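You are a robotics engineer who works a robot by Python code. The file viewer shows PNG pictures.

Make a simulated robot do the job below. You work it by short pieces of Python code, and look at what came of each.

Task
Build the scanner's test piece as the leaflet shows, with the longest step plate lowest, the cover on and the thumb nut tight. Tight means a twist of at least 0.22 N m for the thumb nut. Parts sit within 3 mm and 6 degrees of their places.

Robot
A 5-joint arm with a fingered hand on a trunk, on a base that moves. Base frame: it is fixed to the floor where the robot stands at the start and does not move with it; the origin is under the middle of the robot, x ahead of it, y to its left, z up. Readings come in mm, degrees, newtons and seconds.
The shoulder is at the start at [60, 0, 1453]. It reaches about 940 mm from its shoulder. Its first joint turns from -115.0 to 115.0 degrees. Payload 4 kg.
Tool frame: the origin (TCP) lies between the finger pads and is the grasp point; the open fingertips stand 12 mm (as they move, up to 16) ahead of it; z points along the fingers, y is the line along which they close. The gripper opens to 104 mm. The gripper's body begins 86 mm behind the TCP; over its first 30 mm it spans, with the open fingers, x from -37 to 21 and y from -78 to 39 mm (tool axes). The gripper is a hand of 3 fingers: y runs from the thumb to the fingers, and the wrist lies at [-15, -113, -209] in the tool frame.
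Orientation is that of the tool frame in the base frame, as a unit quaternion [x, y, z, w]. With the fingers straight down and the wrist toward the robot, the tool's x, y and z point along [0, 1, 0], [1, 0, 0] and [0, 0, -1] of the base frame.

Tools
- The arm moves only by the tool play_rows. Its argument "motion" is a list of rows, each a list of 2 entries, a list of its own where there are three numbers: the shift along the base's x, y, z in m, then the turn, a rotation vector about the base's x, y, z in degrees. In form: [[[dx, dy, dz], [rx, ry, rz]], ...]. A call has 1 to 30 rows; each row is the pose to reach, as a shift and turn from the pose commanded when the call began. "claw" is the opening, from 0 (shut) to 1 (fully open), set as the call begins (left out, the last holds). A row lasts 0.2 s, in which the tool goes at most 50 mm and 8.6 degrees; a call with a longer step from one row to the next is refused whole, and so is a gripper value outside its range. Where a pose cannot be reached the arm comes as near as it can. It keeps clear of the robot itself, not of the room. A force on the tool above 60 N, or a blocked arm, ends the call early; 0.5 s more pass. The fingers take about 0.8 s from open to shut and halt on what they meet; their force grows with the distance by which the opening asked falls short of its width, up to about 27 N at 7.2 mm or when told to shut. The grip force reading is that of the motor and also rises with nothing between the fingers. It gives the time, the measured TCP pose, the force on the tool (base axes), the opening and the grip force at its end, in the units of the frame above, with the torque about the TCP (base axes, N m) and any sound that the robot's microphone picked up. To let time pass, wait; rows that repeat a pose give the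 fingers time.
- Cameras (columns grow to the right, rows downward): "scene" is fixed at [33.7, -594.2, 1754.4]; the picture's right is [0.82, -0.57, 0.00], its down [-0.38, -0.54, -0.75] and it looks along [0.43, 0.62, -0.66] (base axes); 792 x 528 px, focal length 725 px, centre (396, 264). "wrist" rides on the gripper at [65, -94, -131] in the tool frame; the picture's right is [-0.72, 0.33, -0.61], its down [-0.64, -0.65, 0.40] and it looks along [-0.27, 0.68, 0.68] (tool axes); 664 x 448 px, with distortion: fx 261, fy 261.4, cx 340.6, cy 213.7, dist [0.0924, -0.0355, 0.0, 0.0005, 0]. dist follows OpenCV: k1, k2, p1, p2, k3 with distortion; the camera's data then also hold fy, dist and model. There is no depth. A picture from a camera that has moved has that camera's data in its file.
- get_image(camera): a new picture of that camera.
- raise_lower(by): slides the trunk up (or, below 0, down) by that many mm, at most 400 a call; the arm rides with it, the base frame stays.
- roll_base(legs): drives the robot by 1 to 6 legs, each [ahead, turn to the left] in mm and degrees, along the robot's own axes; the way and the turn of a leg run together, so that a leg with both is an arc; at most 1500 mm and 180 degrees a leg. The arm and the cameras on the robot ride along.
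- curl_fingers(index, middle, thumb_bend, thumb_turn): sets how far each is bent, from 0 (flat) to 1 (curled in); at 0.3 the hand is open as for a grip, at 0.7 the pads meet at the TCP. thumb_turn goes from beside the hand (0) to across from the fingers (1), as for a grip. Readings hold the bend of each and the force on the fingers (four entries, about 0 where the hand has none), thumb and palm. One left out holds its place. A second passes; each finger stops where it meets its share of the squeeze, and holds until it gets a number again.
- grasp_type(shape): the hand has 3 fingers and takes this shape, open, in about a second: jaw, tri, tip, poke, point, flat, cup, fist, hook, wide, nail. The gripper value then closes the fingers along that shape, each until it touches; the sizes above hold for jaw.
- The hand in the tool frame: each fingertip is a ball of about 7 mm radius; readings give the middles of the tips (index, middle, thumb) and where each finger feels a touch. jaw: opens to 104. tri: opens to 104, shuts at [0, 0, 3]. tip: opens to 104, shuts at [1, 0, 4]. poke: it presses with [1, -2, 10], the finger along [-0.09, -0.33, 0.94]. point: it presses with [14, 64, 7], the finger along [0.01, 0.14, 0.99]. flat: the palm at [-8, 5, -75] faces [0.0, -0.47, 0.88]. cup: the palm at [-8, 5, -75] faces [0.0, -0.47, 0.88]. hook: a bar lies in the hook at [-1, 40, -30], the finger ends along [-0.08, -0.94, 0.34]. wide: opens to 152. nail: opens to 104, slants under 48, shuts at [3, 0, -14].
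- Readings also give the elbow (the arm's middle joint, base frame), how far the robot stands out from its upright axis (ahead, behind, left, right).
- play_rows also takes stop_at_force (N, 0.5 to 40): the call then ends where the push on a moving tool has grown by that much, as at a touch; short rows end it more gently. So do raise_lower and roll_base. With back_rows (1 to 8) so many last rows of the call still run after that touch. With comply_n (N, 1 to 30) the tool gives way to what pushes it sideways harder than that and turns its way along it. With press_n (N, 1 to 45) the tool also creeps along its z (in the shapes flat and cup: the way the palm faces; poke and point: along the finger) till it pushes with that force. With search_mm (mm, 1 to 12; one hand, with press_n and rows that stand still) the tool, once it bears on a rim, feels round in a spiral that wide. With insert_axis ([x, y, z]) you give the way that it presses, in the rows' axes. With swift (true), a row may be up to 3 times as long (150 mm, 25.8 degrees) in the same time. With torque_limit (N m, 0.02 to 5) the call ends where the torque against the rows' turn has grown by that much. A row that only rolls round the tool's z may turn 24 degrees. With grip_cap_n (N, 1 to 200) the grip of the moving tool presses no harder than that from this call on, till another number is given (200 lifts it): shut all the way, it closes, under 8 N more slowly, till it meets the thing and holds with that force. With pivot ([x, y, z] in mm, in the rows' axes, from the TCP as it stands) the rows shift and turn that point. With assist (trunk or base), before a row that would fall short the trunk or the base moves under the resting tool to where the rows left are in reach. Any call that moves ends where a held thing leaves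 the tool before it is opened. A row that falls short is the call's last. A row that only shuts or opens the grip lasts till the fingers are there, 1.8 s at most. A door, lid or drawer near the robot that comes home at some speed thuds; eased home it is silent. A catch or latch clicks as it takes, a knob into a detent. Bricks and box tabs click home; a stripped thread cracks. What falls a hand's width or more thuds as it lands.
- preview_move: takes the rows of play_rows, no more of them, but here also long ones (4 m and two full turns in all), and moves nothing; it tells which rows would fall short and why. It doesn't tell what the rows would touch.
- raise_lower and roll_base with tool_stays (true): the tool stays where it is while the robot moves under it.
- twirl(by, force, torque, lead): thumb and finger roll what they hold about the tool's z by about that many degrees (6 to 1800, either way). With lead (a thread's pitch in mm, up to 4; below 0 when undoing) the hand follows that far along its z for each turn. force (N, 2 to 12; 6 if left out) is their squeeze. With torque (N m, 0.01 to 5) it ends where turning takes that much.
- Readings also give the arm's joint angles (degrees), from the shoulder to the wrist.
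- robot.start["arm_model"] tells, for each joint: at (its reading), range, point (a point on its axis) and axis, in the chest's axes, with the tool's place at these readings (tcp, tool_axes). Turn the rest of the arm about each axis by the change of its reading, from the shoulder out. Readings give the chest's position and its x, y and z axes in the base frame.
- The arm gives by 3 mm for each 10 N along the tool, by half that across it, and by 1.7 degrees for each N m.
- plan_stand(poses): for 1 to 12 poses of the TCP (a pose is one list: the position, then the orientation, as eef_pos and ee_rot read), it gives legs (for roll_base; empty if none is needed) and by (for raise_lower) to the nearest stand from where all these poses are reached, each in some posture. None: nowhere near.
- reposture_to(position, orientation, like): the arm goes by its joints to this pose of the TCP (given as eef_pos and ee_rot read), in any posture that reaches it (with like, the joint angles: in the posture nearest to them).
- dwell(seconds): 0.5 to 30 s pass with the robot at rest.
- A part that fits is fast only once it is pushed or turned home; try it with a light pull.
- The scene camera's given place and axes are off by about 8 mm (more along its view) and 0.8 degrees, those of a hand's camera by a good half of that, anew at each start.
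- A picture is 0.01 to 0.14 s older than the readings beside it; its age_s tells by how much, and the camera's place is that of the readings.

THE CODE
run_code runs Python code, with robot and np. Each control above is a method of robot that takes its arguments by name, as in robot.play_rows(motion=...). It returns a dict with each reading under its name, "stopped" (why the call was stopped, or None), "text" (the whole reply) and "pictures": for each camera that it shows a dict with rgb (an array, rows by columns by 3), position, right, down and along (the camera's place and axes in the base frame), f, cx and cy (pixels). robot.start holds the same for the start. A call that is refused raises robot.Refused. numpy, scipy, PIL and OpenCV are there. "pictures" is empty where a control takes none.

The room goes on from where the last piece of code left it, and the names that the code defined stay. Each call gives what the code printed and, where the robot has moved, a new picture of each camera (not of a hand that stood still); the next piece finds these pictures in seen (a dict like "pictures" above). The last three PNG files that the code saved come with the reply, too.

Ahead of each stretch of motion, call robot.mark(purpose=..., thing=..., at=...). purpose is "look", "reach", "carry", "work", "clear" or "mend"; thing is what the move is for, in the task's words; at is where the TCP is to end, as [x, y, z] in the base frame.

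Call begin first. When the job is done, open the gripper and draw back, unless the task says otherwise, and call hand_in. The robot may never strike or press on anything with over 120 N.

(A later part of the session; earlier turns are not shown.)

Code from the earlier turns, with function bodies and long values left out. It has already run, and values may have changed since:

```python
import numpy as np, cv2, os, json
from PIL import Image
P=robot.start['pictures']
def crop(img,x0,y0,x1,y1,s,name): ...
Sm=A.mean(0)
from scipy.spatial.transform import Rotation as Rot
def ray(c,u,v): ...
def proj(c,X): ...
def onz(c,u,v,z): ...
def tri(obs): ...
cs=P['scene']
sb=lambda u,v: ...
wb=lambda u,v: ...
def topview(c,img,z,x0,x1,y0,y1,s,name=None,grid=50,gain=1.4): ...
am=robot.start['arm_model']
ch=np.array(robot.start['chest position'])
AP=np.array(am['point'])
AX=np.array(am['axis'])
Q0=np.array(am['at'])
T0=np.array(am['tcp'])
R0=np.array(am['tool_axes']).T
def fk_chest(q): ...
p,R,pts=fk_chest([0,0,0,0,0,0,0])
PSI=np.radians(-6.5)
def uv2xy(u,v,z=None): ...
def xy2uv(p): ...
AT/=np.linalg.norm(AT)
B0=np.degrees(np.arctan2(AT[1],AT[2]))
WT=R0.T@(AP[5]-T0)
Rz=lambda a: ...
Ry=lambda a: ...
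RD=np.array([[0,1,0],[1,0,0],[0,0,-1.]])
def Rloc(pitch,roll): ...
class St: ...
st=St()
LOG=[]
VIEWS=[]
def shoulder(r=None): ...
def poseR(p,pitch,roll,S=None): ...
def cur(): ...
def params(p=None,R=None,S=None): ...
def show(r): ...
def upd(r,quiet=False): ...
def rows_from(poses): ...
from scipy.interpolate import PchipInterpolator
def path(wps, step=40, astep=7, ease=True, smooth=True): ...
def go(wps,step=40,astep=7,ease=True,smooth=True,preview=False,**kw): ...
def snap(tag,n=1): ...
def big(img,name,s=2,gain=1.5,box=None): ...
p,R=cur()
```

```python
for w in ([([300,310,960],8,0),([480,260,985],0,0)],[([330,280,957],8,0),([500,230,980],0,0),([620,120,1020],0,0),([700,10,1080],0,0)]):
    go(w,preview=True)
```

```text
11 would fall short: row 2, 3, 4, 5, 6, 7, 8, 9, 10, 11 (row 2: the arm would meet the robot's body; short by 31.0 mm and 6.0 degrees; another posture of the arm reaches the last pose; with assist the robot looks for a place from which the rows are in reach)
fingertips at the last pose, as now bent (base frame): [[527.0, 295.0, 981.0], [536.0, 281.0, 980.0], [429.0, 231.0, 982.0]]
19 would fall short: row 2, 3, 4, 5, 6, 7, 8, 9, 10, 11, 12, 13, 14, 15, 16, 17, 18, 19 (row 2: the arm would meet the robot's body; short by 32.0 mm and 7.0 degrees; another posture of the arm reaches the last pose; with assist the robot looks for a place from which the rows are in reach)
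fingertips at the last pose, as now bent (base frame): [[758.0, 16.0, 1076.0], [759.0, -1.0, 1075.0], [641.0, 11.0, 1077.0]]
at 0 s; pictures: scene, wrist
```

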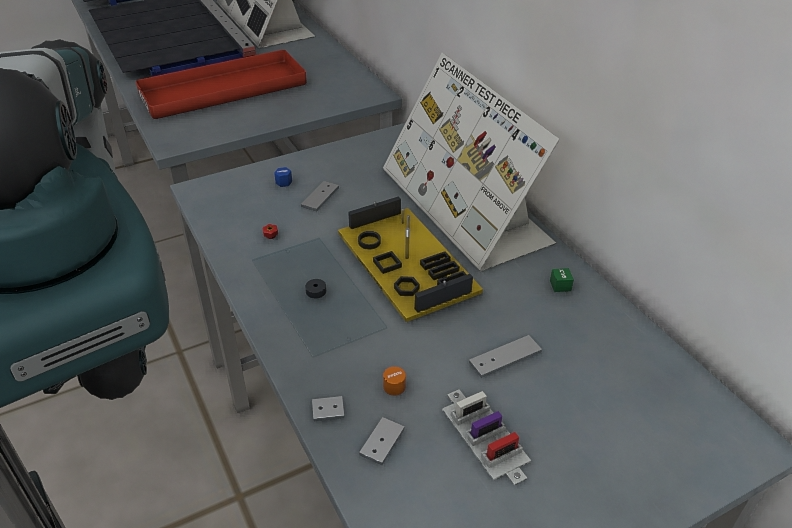

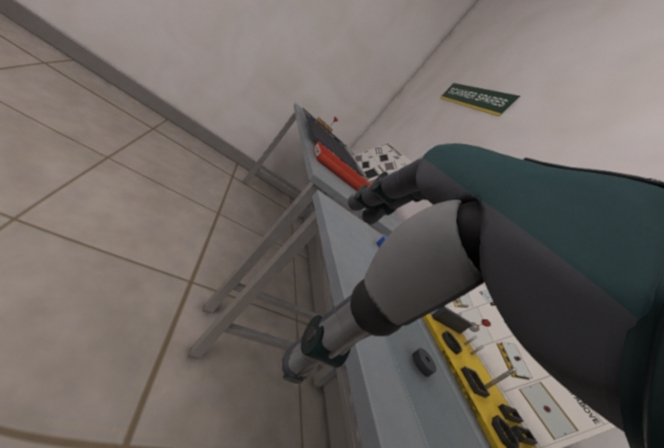

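```python
def cyl(r,a,z,S=None):
    S=shoulder() if S is None else S
    return np.array([S[0]+r*np.cos(np.radians(a)),S[1]+r*np.sin(np.radians(a)),z])
def pv(wps,**k):
    ps=path(wps,**k)
    if len(ps)>30: return 'too long %d'%len(ps)
    return robot.preview_move(motion=rows_from(ps))['text'].split('\n')[0][:230]
for r in (400,450,500):
    print(r,pv([(cyl(r,70,957),5,0),(cyl(r,45,957),0,0),(cyl(r,20,957),0,0),(cyl(r,0,957),0,0)],step=48))
print(pv([(cyl(400,66,957),12,0),(cyl(500,48,965),0,0),(cyl(560,30,985),0,0),(cyl(640,3,1040),0,0)]))
print(pv([(cyl(400,62,950),12,0),(cyl(480,45,950),0,0),(cyl(550,25,985),0,0),(cyl(640,3,1040),0,0)]))
```

```text
400 every row is in reach
450 every row is in reach
500 every row is in reach
every row is in reach
every row is in reach
at 0 s; pictures: scene, wrist
```

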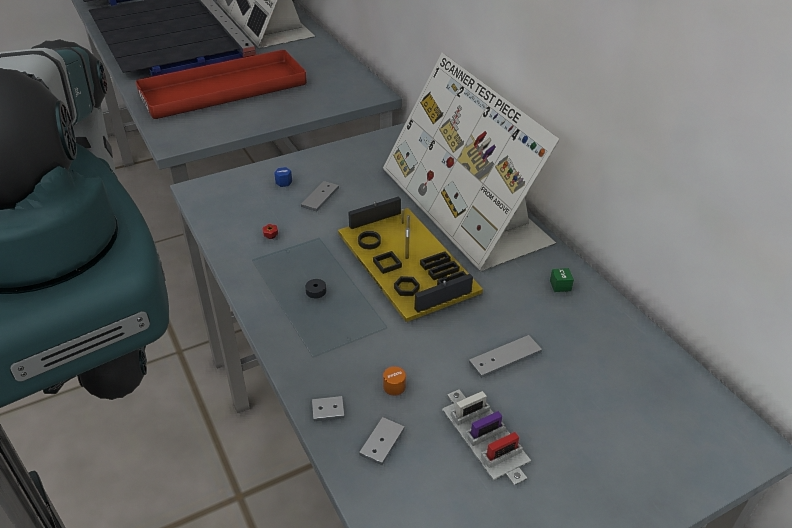

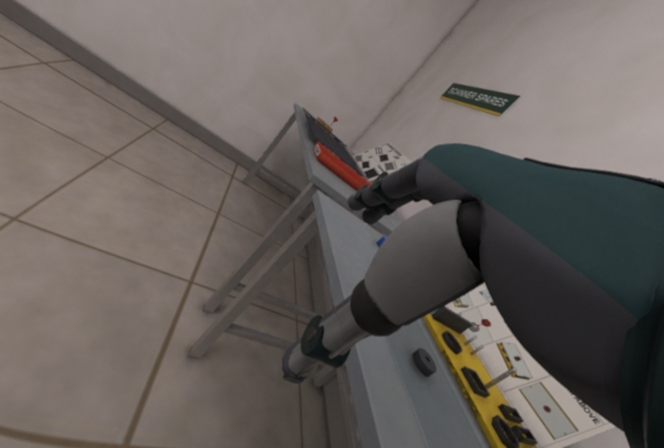

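```python
V0=snap('start',3)
robot.mark(purpose='reach',thing='longest step plate',at=[720,15,815])
r=upd(robot.grasp_type(shape='nail')); print(r['fingertips'],r['bend'])
r=go([(cyl(400,62,950),12,0),(cyl(480,45,955),0,0)],claw=0.46); print(r['fingertips'],r['bend'],r['chest position'])
V1=snap('v1',3); big(V1['w']['rgb'],'a.png',2.2)
```

```text
t 0.9 pos [138.7 272.4 956.8] uv [106.97 286.35] pitch/roll/az [28.52  2.67 70.41] yawY 68.1 F [-0.1, -0.4, 0.4] T [-0.01, -0.02, 0.0] w 103.1 g 0.1 stop None
[[1.4, 57.8, 2.7], [-8.2, -3.9, -42.1], [-0.6, -58.8, 2.3]] [0.31, 0.9, 0.3, 0.97]
t 3.1 pos [398.1 340.9 955.1] uv [356.95 383.77] pitch/roll/az [ 0.06  0.29 43.48] yawY 43.2 F [-0.2, 0.6, -0.5] T [-0.01, 0.03, -0.02] w 47.3 g 0.0 stop None
   ["joints allow a turn about the tool's z of: [0.0, 0.0]"]
[[0.6, 30.9, -13.8], [-8.8, -4.4, -46.6], [1.1, -30.8, -13.8]] [0.6, 0.93, 0.39, 1.0] [0.4, -0.2, 1452.7]
at 3 s; pictures: scene, wrist, a.png
```

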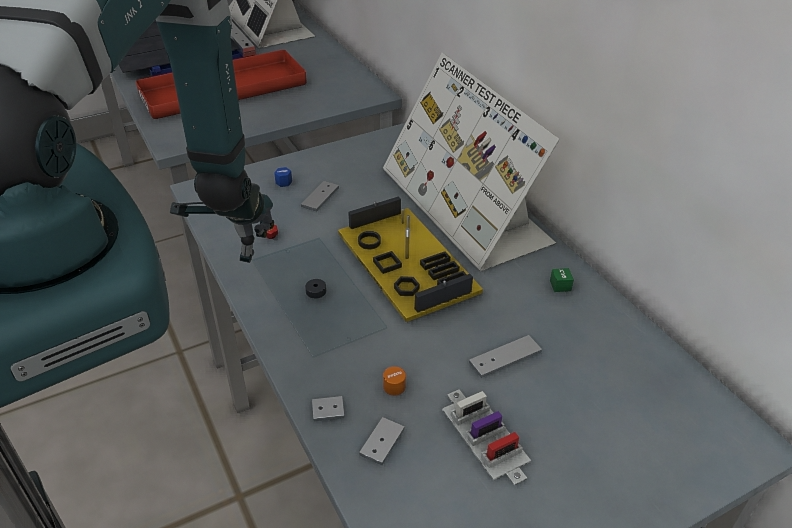

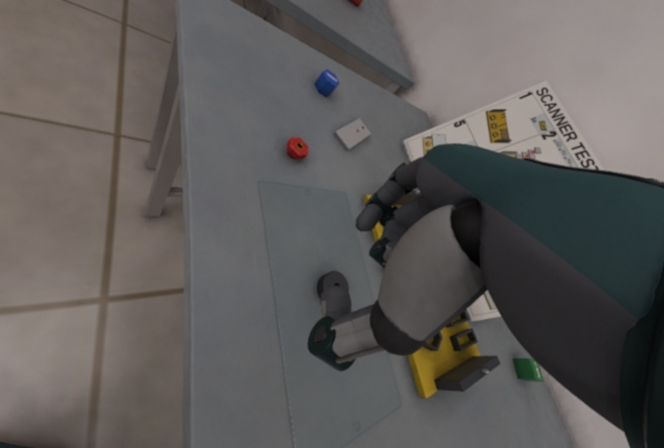

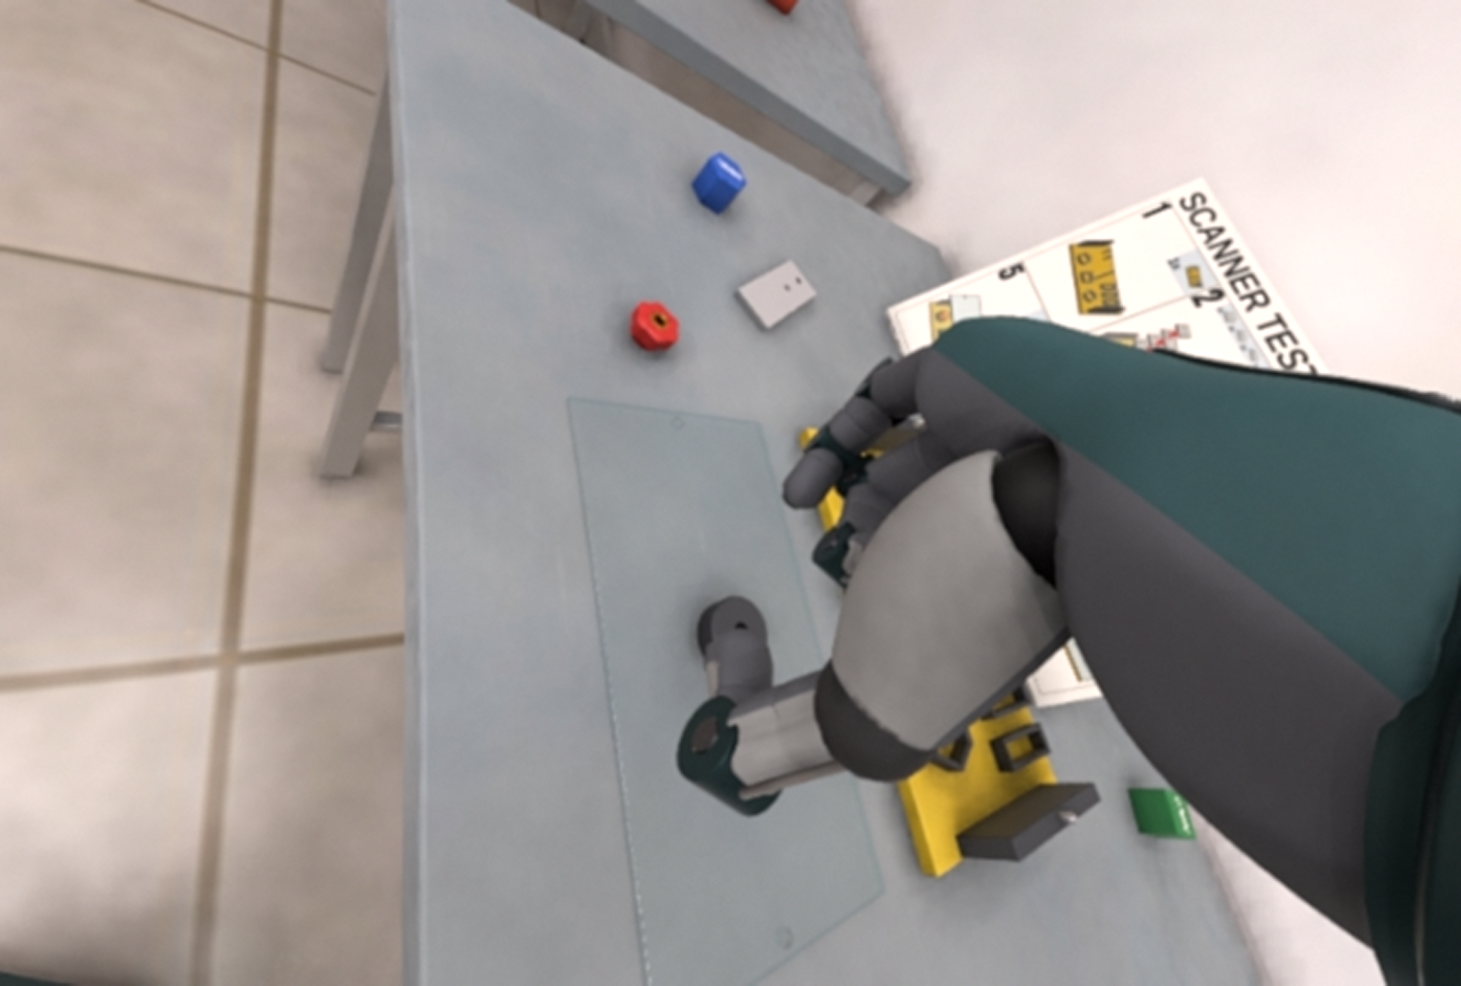

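```python
r=go([(cyl(520,34,968),0,0),(cyl(555,23,985),0,0)])
V2=snap('v2',3); big(V2['w']['rgb'],'a.png',2.2)
r=go([(cyl(600,12,1010),0,0),(cyl(640,3,1040),0,0)])
V3=snap('v3',3); big(V3['w']['rgb'],'b.png',2.2)
```

```text
t 5.0 pos [571.8 215.9 982.7] uv [543.68 279.24] pitch/roll/az [-0.16  0.16 21.37] yawY 21.2 F [0.0, -0.6, 0.5] T [-0.02, 0.01, 0.02] w 47.3 g 0.0 stop None
   ["joints allow a turn about the tool's z of: [0.0, 0.0]"]
t 6.7 pos [ 699.1   33.4 1041. ] uv [690.83 112.33] pitch/roll/az [ 0.08 -0.13  1.69] yawY 1.8 F [-0.4, 0.7, 0.0] T [0.02, -0.01, 0.0] w 47.3 g 0.0 stop None
   ["joints allow a turn about the tool's z of: [0.0, 0.0]"]
at 7 s; pictures: scene, wrist, a.png, b.png
```

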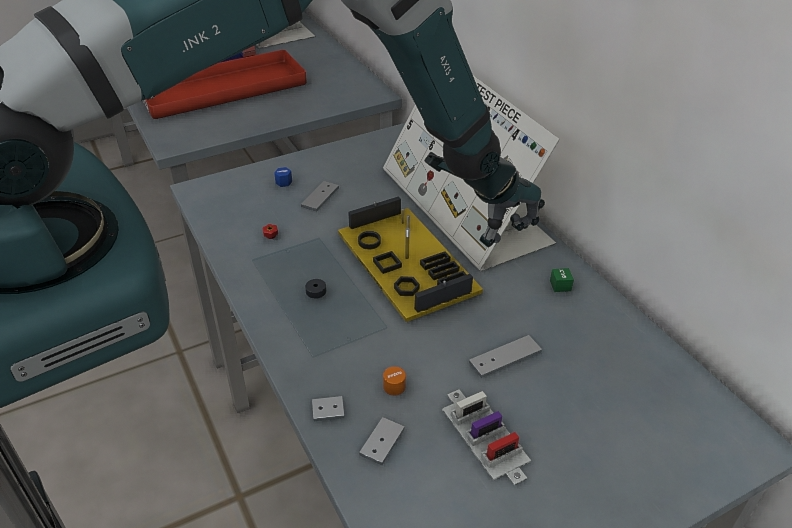

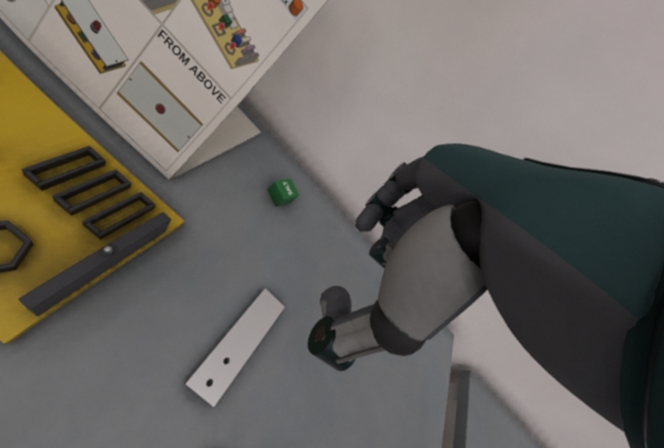

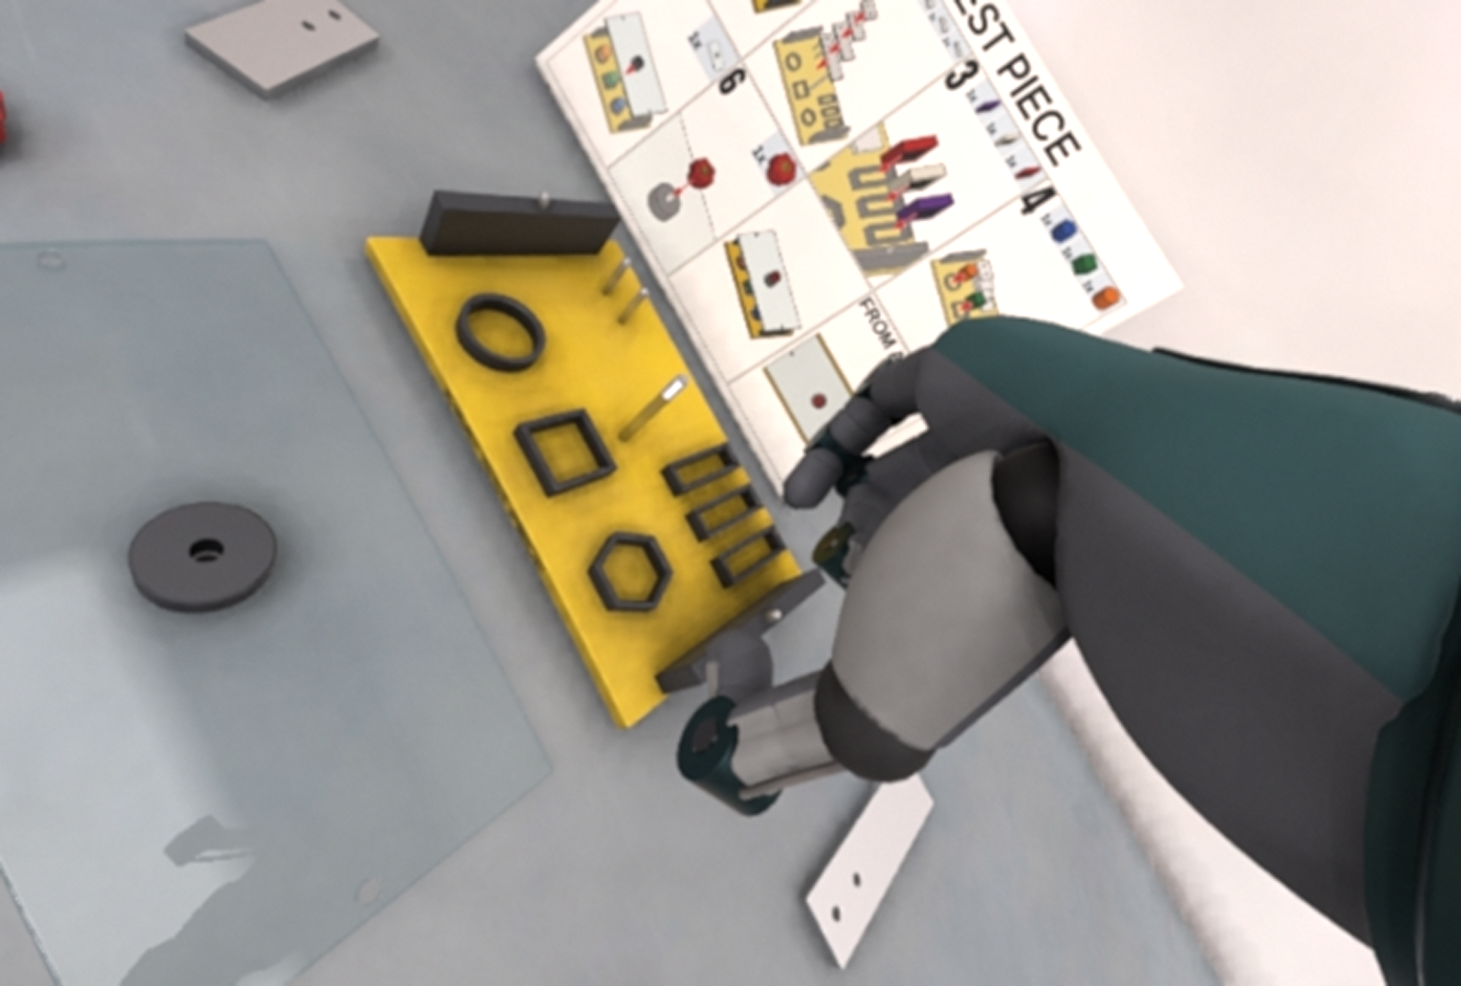

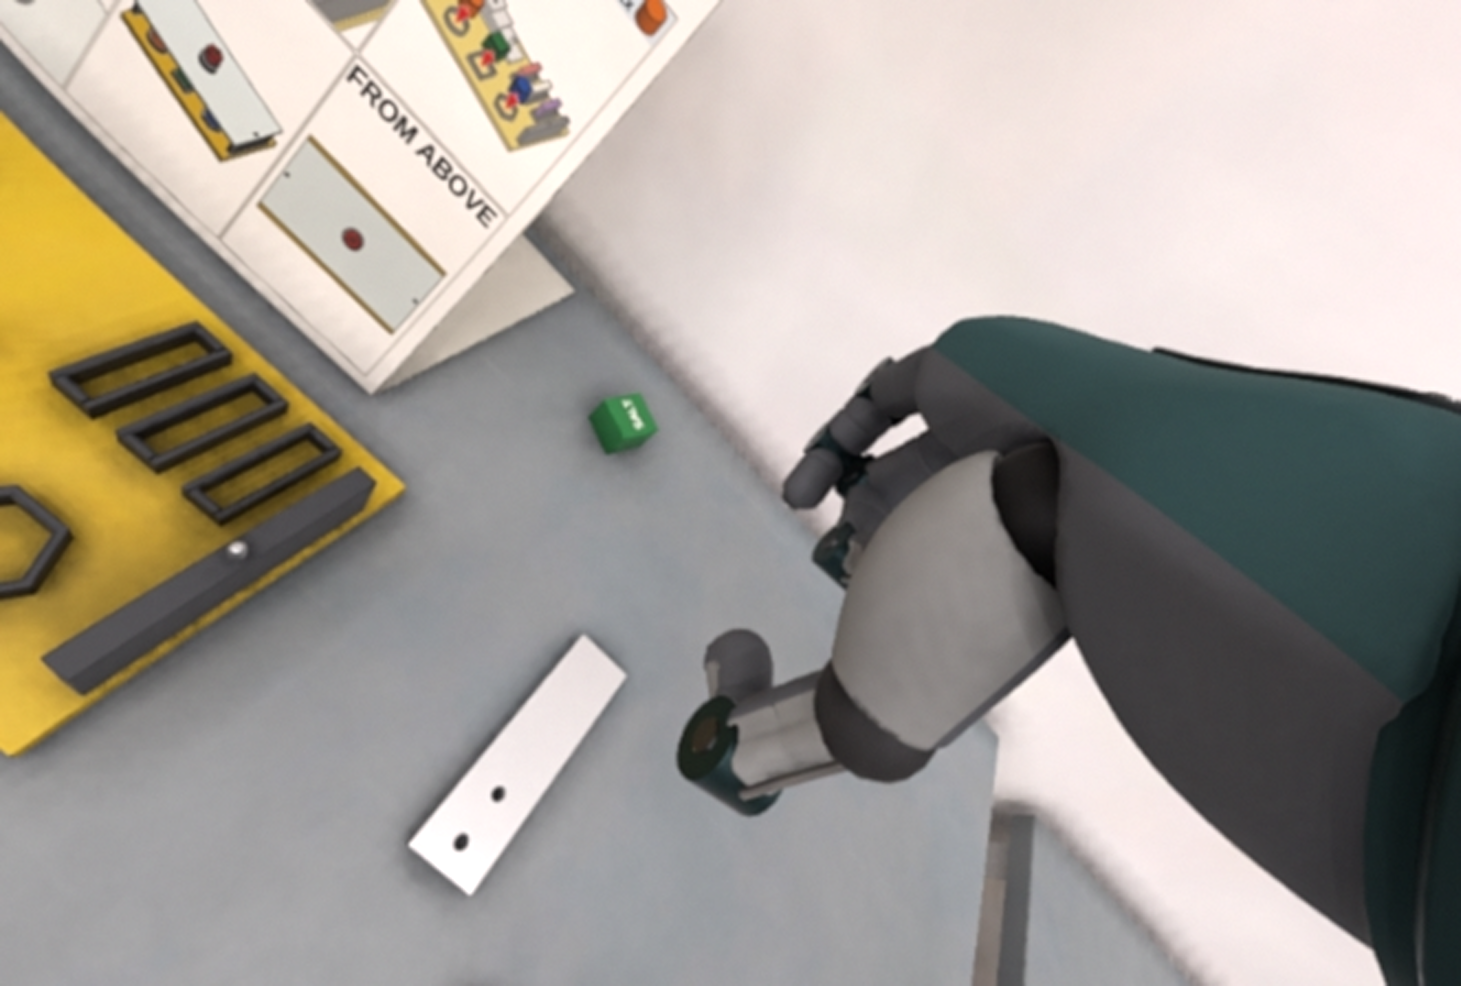

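```python
from scipy.optimize import least_squares
k=2.2
def S_(u,v): return ('s',u,v)
def SB(u,v): return ('s',240+u/5,150+v/5)
def SC(u,v): return ('s',290+u/4,320+v/4)
def W(i,u,v): return (i,u/k,v/k)
def WB(u,v): return (0,380+u/5,240+v/5)
OBS={
'p1h1':[SC(766,178),W(2,836,914),W(3,461,842)],'p1h2':[SC(812,159),W(2,857,880),W(3,498,794)],
'p1nl':[SC(718,160),W(2,806,900),W(3,409,846)],'p1nr':[SC(767,220),W(2,842,967),W(3,470,895)],
'p1fl':[SC(955,60),W(3,583,635)],'p1fr':[SC(1006,117),W(2,933,802),W(3,627,676)],
'wpR':[SB(1022,660),W(1,1068,818),W(2,775,615),W(3,237,549)],'wpL':[SB(675,265),W(2,544,198)],
'rodtop':[SB(838,398),WB(672,650),W(2,681,381)],'rodbase':[SB(835,541),W(2,625,436)],
'pin1b':[SB(814,367),WB(428,520),W(2,607,291)],'pin1t':[SB(815,298),WB(480,485),W(2,628,260)],
'pin2b':[WB(457,570),W(2,624,320)],'pin2t':[SB(841,327),WB(515,533),W(2,645,289)],
'knob':[SB(378,677),WB(238,597),W(2,206,550),W(1,742,626)],
'p2h1':[SB(442,179),W(1,798,281),W(2,335,15)],'p2h2':[SB(416,206),W(1,787,287),W(2,308,26)],
'lfLR':[S_(480.2,270),W(3,371,393)],'lfLL':[S_(383,167.6),W(1,887,308),W(2,535,60)],'lfTR':[S_(559.2,138.8),W(2,1183,286)],'lfTL':[S_(442,52.8),W(1,1201,177)],
'cvFL':[SB(397,440),W(1,759,421),W(2,266,241)],'cvFR':[SB(735,888),W(1,884,888),W(2,553,770)],'cvNL':[SB(62,550),W(1,568,399)],
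'lfnut':[S_(370+544/5,40+938/5),WB(836,845),W(2,819,400),W(3,352,239)],'foot':[S_(370+928/5,40+1014/5),W(3,574,291)],
'nut':[SB(150,391),W(1,660,321)],'bFR':[SB(1215,693),W(3,406,488)],'tFL':[S_(171,185),(0,316,190)],
't2BR':[S_(402,100),W(1,911,180)],
}
for V in VIEWS:
    c=V['w'];Rc=np.array([c['right'],c['down'],c['along']]).T
    print(V['tag'],V['R'].T@(c['position']-V['p']),(V['R'].T@Rc).T.ravel())
cal=np.zeros(12)
def camadj(c,d):
    Rc=np.array([c['right'],c['down'],c['along']],float).T
    U,_,Vt=np.linalg.svd(Rc); Rc=U@Vt
    o={k_:v for k_,v in c.items() if k_!='rgb'}; o['position']=np.array(c['position'])+Rc@d[:3]; Rn=Rc@Rot.from_rotvec(np.radians(d[3:6])).as_matrix()
    o['right'],o['down'],o['along']=Rn.T; return o
def WC(V,cal_=None,dv=None):
    d=(cal if cal_ is None else cal_)[:6]
    return camadj(V['w'],d if dv is None else d+dv)
def SCAM(cal_=None): return camadj(cs,(cal if cal_ is None else cal_)[6:12])
names=list(OBS)
def cam_of(i,c_,dv): return SCAM(c_) if i=='s' else WC(VIEWS[i],c_,dv[i])
nv=4
X0=np.array([tri([(cam_of(o[0],cal,np.zeros((nv,6))),o[1],o[2]) for o in OBS[n]])[0] for n in names])
TIPS=[(3,[0.6,30.9,-13.8],803/k,487/k),(3,[1.1,-30.8,-13.8],740/k,661/k)]
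def res(x,detail=False):
    c_=x[:12];dv=x[12:12+6*nv].reshape(nv,6);X=x[12+6*nv:].reshape(-1,3);out=[]
    cams={i:cam_of(i,c_,dv) for i in ['s']+list(range(nv))}
    for j,n in enumerate(names):
        e=[proj(cams[o[0]],X[j])[0]-o[1:] for o in OBS[n]]
        if detail: print(n,X[j],xy2uv(X[j]),np.round(np.linalg.norm(e,axis=1),1))
        out+=list(np.ravel(e)/0.5)
    for i,t,u,v in TIPS:
        e=proj(WC(VIEWS[i],c_),VIEWS[i]['p']+VIEWS[i]['R']@t)[0]-(u,v); out+=list(e/1.5)
        if detail: print('tip',e)
    out+=list(c_/np.array([3,3,3,.3,.3,.3,5,5,8,.5,.5,.5]))+list((dv/np.array([.5,.5,.5,.08,.08,.08])).ravel())
    return np.array(out)
sol=least_squares(res,np.r_[cal,np.zeros(6*nv),X0.ravel()],loss='soft_l1',f_scale=2)
res(sol.x,True); cal=sol.x[:12].copy(); print(cal); print(np.sqrt(np.diag(np.linalg.inv(sol.jac.T@sol.jac)))[:12]); print(sol.x[12:36].reshape(4,6))
PT=dict(zip(names,sol.x[36:].reshape(-1,3)))
```

```text
start [  67.36  -92.98 -129.58] [-0.72  0.33 -0.61 -0.64 -0.65  0.4  -0.27  0.68  0.68]
v1 [  66.29  -93.24 -131.42] [-0.72  0.33 -0.61 -0.64 -0.65  0.4  -0.27  0.68  0.68]
v2 [  66.76  -93.56 -131.61] [-0.72  0.33 -0.61 -0.64 -0.65  0.4  -0.27  0.68  0.68]
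v3 [  67.07  -93.77 -131.93] [-0.72  0.33 -0.61 -0.64 -0.65  0.4  -0.27  0.68  0.68]
p1h1 [638.09   4.37 808.3 ] [633.49  76.57] [0.1 0.2 0.2]
p1h2 [661.72   1.47 808.46] [657.3   76.37] [0.  0.2 0.2]
p1nl [627.66  24.58 807.63] [620.84  95.48] [0.3 0.2 0. ]
p1nr [623.54 -13.5  807.76] [621.06  57.17] [0.1 0.3 0.3]
p1fl [753.76  10.36 808.17] [747.74  95.62] [0.1 0.1]
p1fr [749.33 -28.45 808.18] [747.74  56.56] [0.3 0.4 0.5]
wpR [677.87 163.97 860.6 ] [654.95 239.65] [0.5 0.9 0.1 0.3]
wpL [710.58 445.19 860.42] [655.62 522.77] [0. 0.]
rodtop [693.86 304.44 886.76] [654.94 381.03] [0.1 0.1 0.1]
rodbase [694.48 304.18 815.51] [655.58 380.84] [0.7 0.5]
pin1b [753.16 403.07 817.05] [702.69 485.74] [0.9 0.4 0.4]
pin1t [754.67 404.32 849.24] [704.05 487.15] [0.3 0.4 0.2]
pin2b [753.25 380.36 815.65] [705.35 463.19] [0.3 0.2]
pin2t [751.19 380.66 850.45] [703.27 463.25] [0.3 0.6 0.3]
knob [497.79 331.04 822.  ] [457.11 385.26] [0.3 0.4 0.4 1.2]
p2h1 [697.34 618.82 810.39] [622.8  693.78] [0.3 0.6 0.2]
p2h2 [676.28 607.07 810.48] [603.21 679.72] [0.3 0.2 0. ]
lfLR [799.08 201.08 804.38] [771.18 290.25] [0.3 0.2]
lfLL [845.07 614.72 806.15] [770.05 706.44] [0.8 0.1 0.5]
lfTR [ 947.17  183.56 1064.18] [920.3 289.6] [0. 0.]
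lfTL [ 994.07  597.47 1064.16] [920.04 706.16] [0.1 0.1]
cvFL [586.54 471.16 805.36] [529.43 534.53] [0.1 0.4 0.2]
cvFR [556.99 175.01 804.68] [533.6  236.94] [0.6 0.5 0.1]
cvNL [437.25 483.26 807.25] [379.73 529.65] [0.3 0.2]
lfnut [834.98 254.86 861.74] [800.76 347.74] [0.1 0.2 0.3 0.2]
foot [985.23 178.06 804.58] [958.74 288.44] [0. 0.]
nut [505.99 534.69 825.51] [442.21 588.53] [0.2 0.2]
bFR [758.96 145.92 816.59] [737.57 230.89] [0.3 0.1]
tFL [410.18 859.79 789.16] [310.21 900.7 ] [0.2 0.4]
t2BR [1090.39  885.91  796.51] [ 983.09 1003.65] [0.8 0.9]
tip [1.19 0.55]
tip [-0.58 -0.02]
[-1.06  1.2   0.75 -0.57 -0.21  0.28  3.    1.37 -3.3   0.61 -0.06 -0.34]
[0.71 0.77 1.78 0.22 0.14 0.14 3.14 3.82 4.48 0.17 0.15 0.16]
[[ 0.18 -0.09  0.07  0.01  0.04 -0.03]
 [-0.39  0.25 -0.06 -0.08 -0.07  0.02]
 [ 0.12 -0.13  0.04  0.    0.02  0.02]
 [-0.02 -0.07 -0.    0.03 -0.01  0.01]]
at 7 s; pictures: none, as the robot has not moved
```

```python
def mosaic(items,name):
    ims=[]
    for img,box,s,g in items:
        a=img[box[1]:box[3],box[0]:box[2]]
        ims.append(np.clip(cv2.resize(a.astype(np.float32),None,fx=s,fy=s,interpolation=cv2.INTER_CUBIC)*g,0,255).astype(np.uint8))
    H=max(i.shape[0] for i in ims)
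    Image.fromarray(np.hstack([np.pad(i,((0,H-i.shape[0]),(0,6),(0,0))) for i in ims])).save(name)
mosaic([(V3['s']['rgb'],(465,165,555,255),9,2),(V3['w']['rgb'],(295,170,405,380),4,2)],'a.png')
mosaic([(V2['w']['rgb'],(70,0,190,60),7,1.5),(V2['w']['rgb'],(260,105,330,210),8,1.5)],'b.png')
```

```text
at 7 s; pictures: a.png, b.png
```

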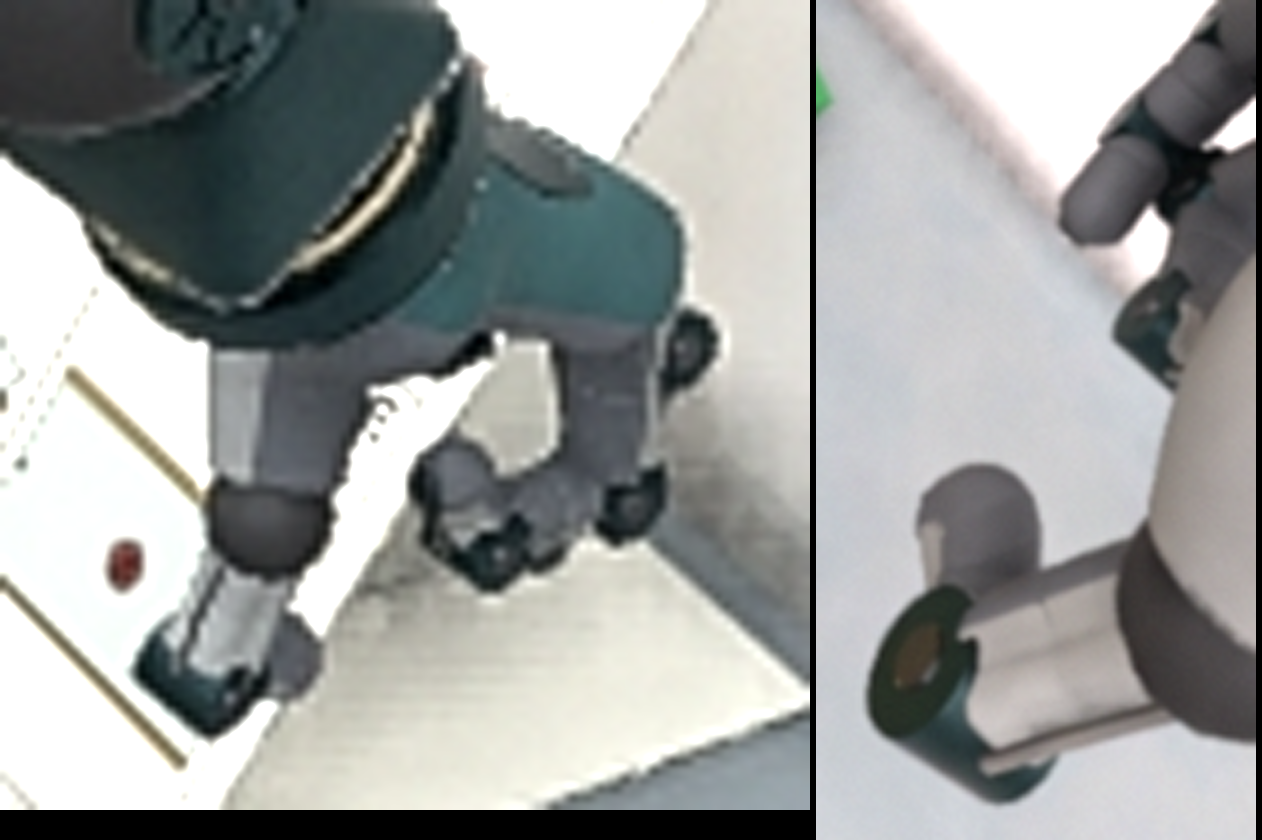

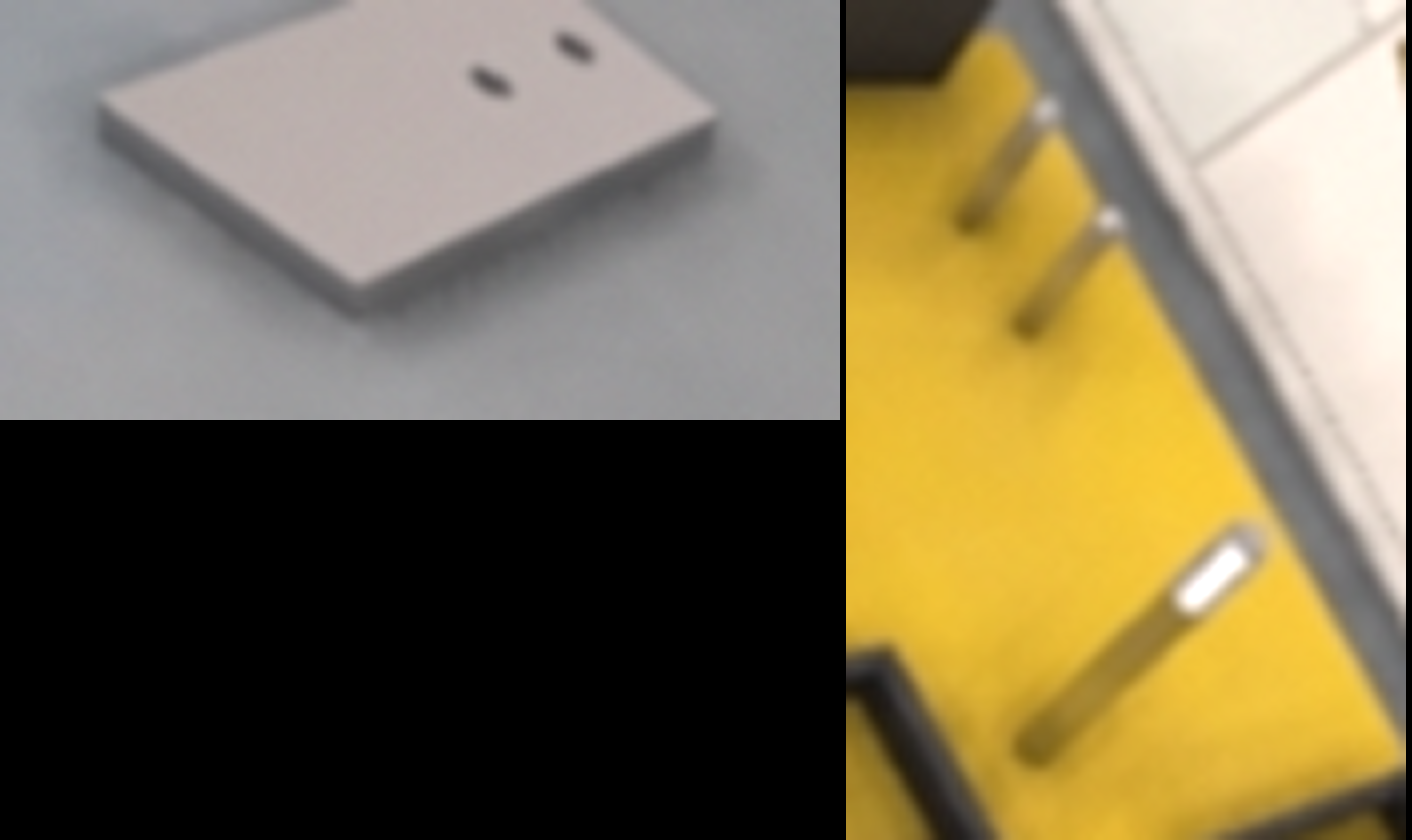

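```python
c=WC(V2)
for top,bot in [((360,285),(357,319)),((98,99),(98,132)),((717,110),(714,146))]:
    X=onz(c,70+top[0]/7,top[1]/7,810); q=np.array([70+bot[0]/7,bot[1]/7])
    ts=np.arange(0,12,.1); e=[np.linalg.norm(proj(c,X-[0,0,t])[0]-q) for t in ts]; print(X,ts[np.argmin(e)],min(e))
from scipy.ndimage import map_coordinates, gaussian_filter
def seg(a,b,n=12,m=0.08):
    a=np.array(a,float);b=np.array(b,float);t=np.linspace(m,1-m,n)[:,None]
    return a+(b-a)*t, np.tile((b-a)/np.linalg.norm(b-a),(n,1))
def circ(c,r,n=16,a0=0,a1=360):
    t=np.radians(np.linspace(a0,a1,n,endpoint=(a1-a0<360)))
    return np.array(c,float)+r*np.stack([np.cos(t),np.sin(t),0*t],1), np.stack([-np.sin(t),np.cos(t),0*t],1)
def poly(pts,n=12,m=0.08): return [seg(pts[i],pts[(i+1)%len(pts)],n,m) for i in range(len(pts))]
def cat(l): return np.vstack([x[0] for x in l]),np.vstack([x[1] for x in l])
def edgefit(model,x0,views,rng=(4,2.5,1.5),prior=None,minG=3,draw=None,ds=6):
    # model(x,cam)->(pts,tangents[,sign]); views: list of (cam,img,mask or None)
    x=np.array(x0,float); G=[gaussian_filter(v[1].astype(float),(0.6,0.6,0)) for v in views]
    for R_ in rng:
        data=[]
        for (c,img,mask),g in zip(views,G):
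            m=model(x,c); Pn,Tn=m[:2]; q=proj(c,Pn); t=proj(c,Pn+0.1*Tn)-q; t/=np.linalg.norm(t,axis=1)[:,None]+1e-12; n=np.stack([-t[:,1],t[:,0]],1)
            s=np.arange(-R_-.5,R_+.51,0.1); Q=q[:,None]+s[None,:,None]*n[:,None]
            I=np.stack([map_coordinates(g[...,ch],[Q[...,1]-.5,Q[...,0]-.5],order=3,mode='nearest') for ch in range(3)],-1)
            D=I[:,10:]-I[:,:-10]; s2=s[5:-5]
            if len(m)>2: sg=m[2][:,None]; Dm=np.where(sg==0,np.linalg.norm(D,axis=2)/1.732,D.mean(2)*sg)
            else: Dm=np.linalg.norm(D,axis=2)/1.732
            j=Dm.argmax(1); gm=Dm.max(1); ok=(gm>minG)&(j>0)&(j<len(s2)-1)&(q[:,0]>3)&(q[:,1]>3)&(q[:,0]<img.shape[1]-3)&(q[:,1]<img.shape[0]-3)
            if mask is not None: ok&=~mask[np.clip(q[:,1].astype(int),0,img.shape[0]-1),np.clip(q[:,0].astype(int),0,img.shape[1]-1)]
            data.append((c,q+s2[j][:,None]*n,n,ok))
        def f(x):
            o=[((proj(c,model(x,c)[0])-tq)*n).sum(1)[ok]/0.3 for c,tq,n,ok in data]
            if prior is not None: o.append((x-np.array(x0))/np.array(prior))
            return np.concatenate(o)
        so=least_squares(f,x,loss='cauchy',f_scale=1.0); x=so.x
    e=f(x)*0.3; 
    try: sd=np.sqrt(np.diag(np.linalg.inv(so.jac.T@so.jac)))
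    except Exception: sd=None
    print('fit',x,'sd',sd,'n',[int(d[3].sum()) for d in data],'mad %.2f'%np.median(abs(e)))
    if draw:
        ims=[]
        for (c,img,mask),(c_,tq,n,ok) in zip(views,data):
            q=proj(c,model(x,c)[0]); qq=q[(q[:,0]>0)&(q[:,1]>0)&(q[:,0]<img.shape[1])&(q[:,1]<img.shape[0])]
            if len(qq)==0: continue
            x0_,y0_=np.maximum(qq.min(0)-12,0).astype(int);x1_,y1_=(qq.max(0)+12).astype(int)
            a=img[y0_:y1_,x0_:x1_]; s=min(10,780/max(a.shape[:2])) if len(views)>1 else min(10,1000/max(a.shape[:2]))
            a=np.clip(cv2.resize(a.astype(np.float32),None,fx=s,fy=s,interpolation=cv2.INTER_CUBIC)*1.5,0,255).astype(np.uint8)
            for p_,o in zip(q,ok): cv2.circle(a,tuple(((p_-[x0_,y0_])*s-.5).round().astype(int)),1 if s<5 else 2,(0,255,0) if o else (255,0,0),-1)
            ims.append(a)
        H=max(i.shape[0] for i in ims); Image.fromarray(np.hstack([np.pad(i,((0,H-i.shape[0]),(0,6),(0,0))) for i in ims])).save(draw)
    return x
def plate_pts(L,Wd=38,e=13,d=24,hr=3.2):
    l=poly([[-L/2,-Wd/2,0],[L/2,-Wd/2,0],[L/2,Wd/2,0],[-L/2,Wd/2,0]],14)
    h=[circ([-L/2+e,0,0],hr,10),circ([-L/2+e+d,0,0],hr,10)]
    Pn,Tn=cat(l+h); return Pn,Tn,np.r_[np.zeros(56),np.zeros(20)]
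def place(m,p,R): return (m[0]@R.T+p,m[1]@R.T)+tuple(m[2:])
def mplate(x,c): return place(plate_pts(x[4],x[5],x[6],x[7],x[8]),x[:3],Rz(x[3]))
x=edgefit(mplate,[688.7,-1.8,808.3,-6.5,127,38.5,13,24,3.2],[(SCAM(),Sm,None),(WC(V2),V2['w']['rgb'],None),(WC(V3),V3['w']['rgb'],None)],rng=(2,1.5),draw='a.png')
PL1=x
```

```text
[630.74 558.6  810.  ] 7.0 0.16287787937483977
[610.68 592.59 810.  ] 6.1000000000000005 0.13604162282506807
[718.42 609.19 810.  ] 8.0 0.5067128634717533
fit [688.52  -1.9  808.1   -6.73 127.69  39.96  12.98  23.87   3.06] sd [0.06 0.06 0.09 0.08 0.12 0.11 0.14 0.17 0.06] n [76, 68, 76] mad 0.08
at 7 s; pictures: a.png
```

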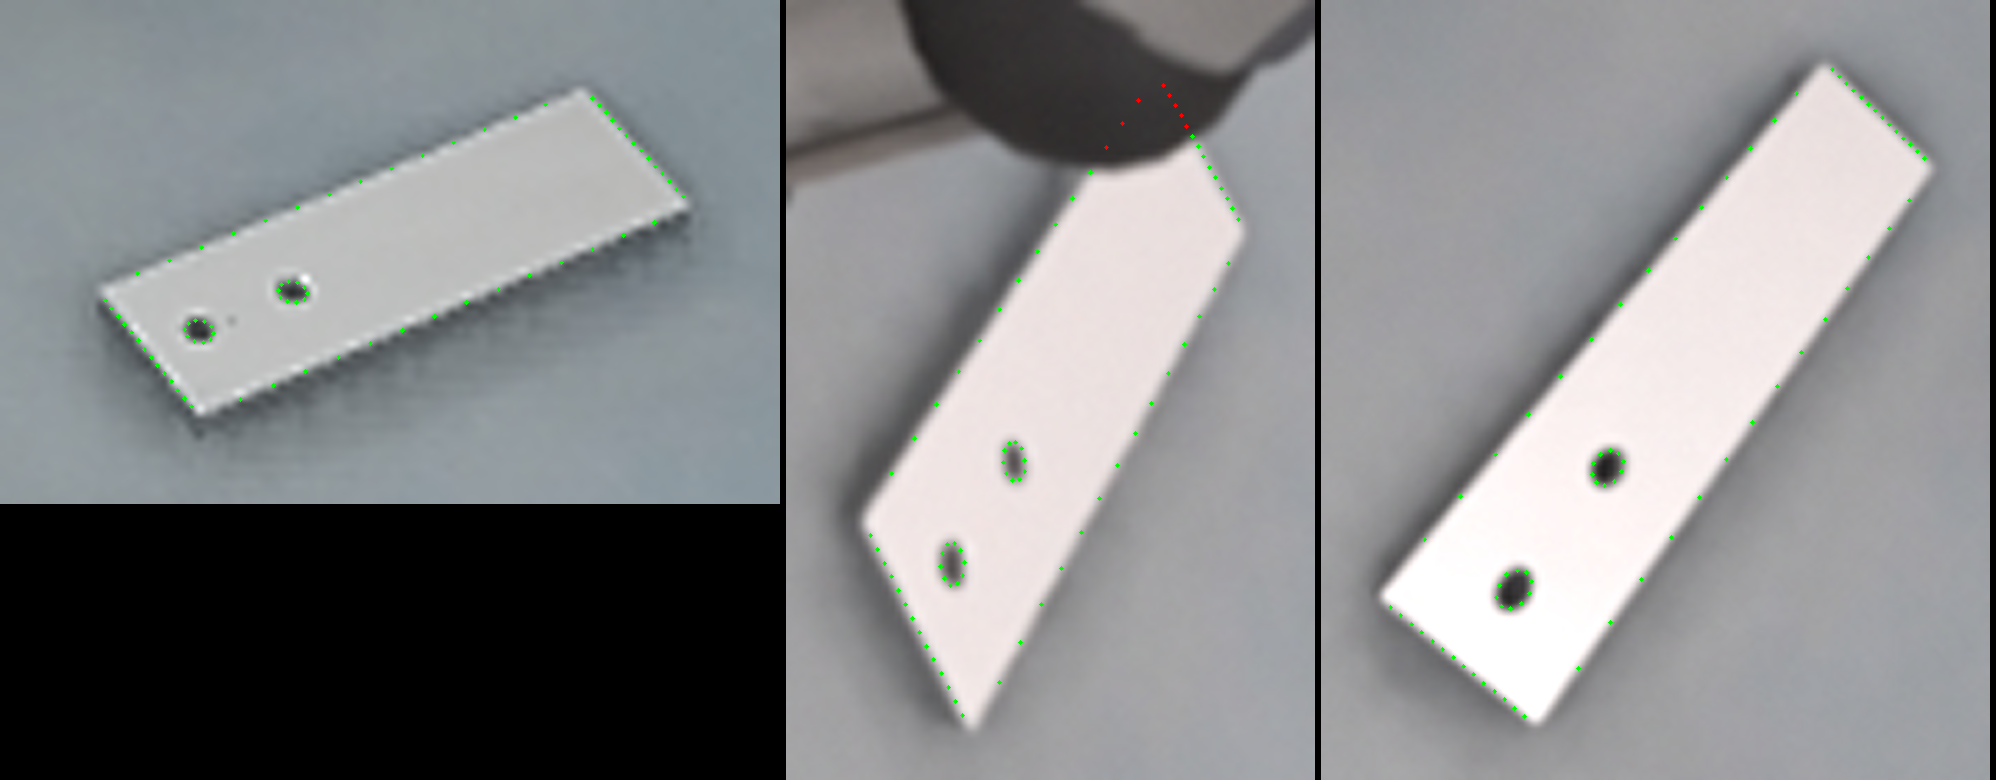

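```python
robot.mark(purpose='reach',thing='longest step plate',at=[785,22,820])
r=upd(robot.grasp_type(shape='jaw'),True)
r=upd(robot.raise_lower(by=-130)); print(r['chest position'],r['stands out'])
def tcp_for(tipw,tip,pitch,roll,S=None):
    p=np.array(tipw,float)
    for i in range(6): p=np.array(tipw)-poseR(p,pitch,roll,S)[0]@np.array(tip)
    return p
def platept(x,s,t,z): return np.r_[x[:2]+(Rz(x[3])@[s,t,0])[:2],z]
tipT=[0,-37,4]
pS=tcp_for(platept(PL1,53,33,803+7+14),tipT,12,0); print(pS)
print(pv([(pS+[-15,0,35],8,0),(pS,12,0)]))
r=go([(pS+[-15,0,35],8,0),(pS,12,0)],claw=0.58,step=30); print(r['fingertips'],r['chest position'],r['joint angles'])
V4=snap('v4',3); big(V4['w']['rgb'],'a.png',2.2)
```

```text
t 9.8 pos [698.6  34.  913.3] uv [690.26 112.87] pitch/roll/az [ 0.24 -0.14  1.67] yawY 1.8 F [0.5, 0.5, -0.3] T [0.02, -0.03, -0.01] w 95.7 g 0.1 stop None
[0.8, 0.4, 1326.1] [775.0, 286.0, 326.0, 326.0]
[780.38  25.13 835.61]
every row is in reach
t 11.3 pos [778.8  24.4 833.6] uv [771.03 112.41] pitch/roll/az [12.01 -0.28  0.74] yawY 0.9 F [-0.9, -1.2, 0.8] T [0.04, -0.01, 0.01] w 58.9 g 0.1 stop None
   ["joints allow a turn about the tool's z of: [0.0, 0.0]"]
[[6.4, 36.9, 4.4], [-11.3, 36.4, 4.0], [0.1, -37.9, 2.9]] [1.0, 0.5, 1326.1] [-0.7, 89.2, 0.0, 57.6, 0.0, -15.7, -0.3]
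at 11 s; pictures: scene, wrist, a.png
```

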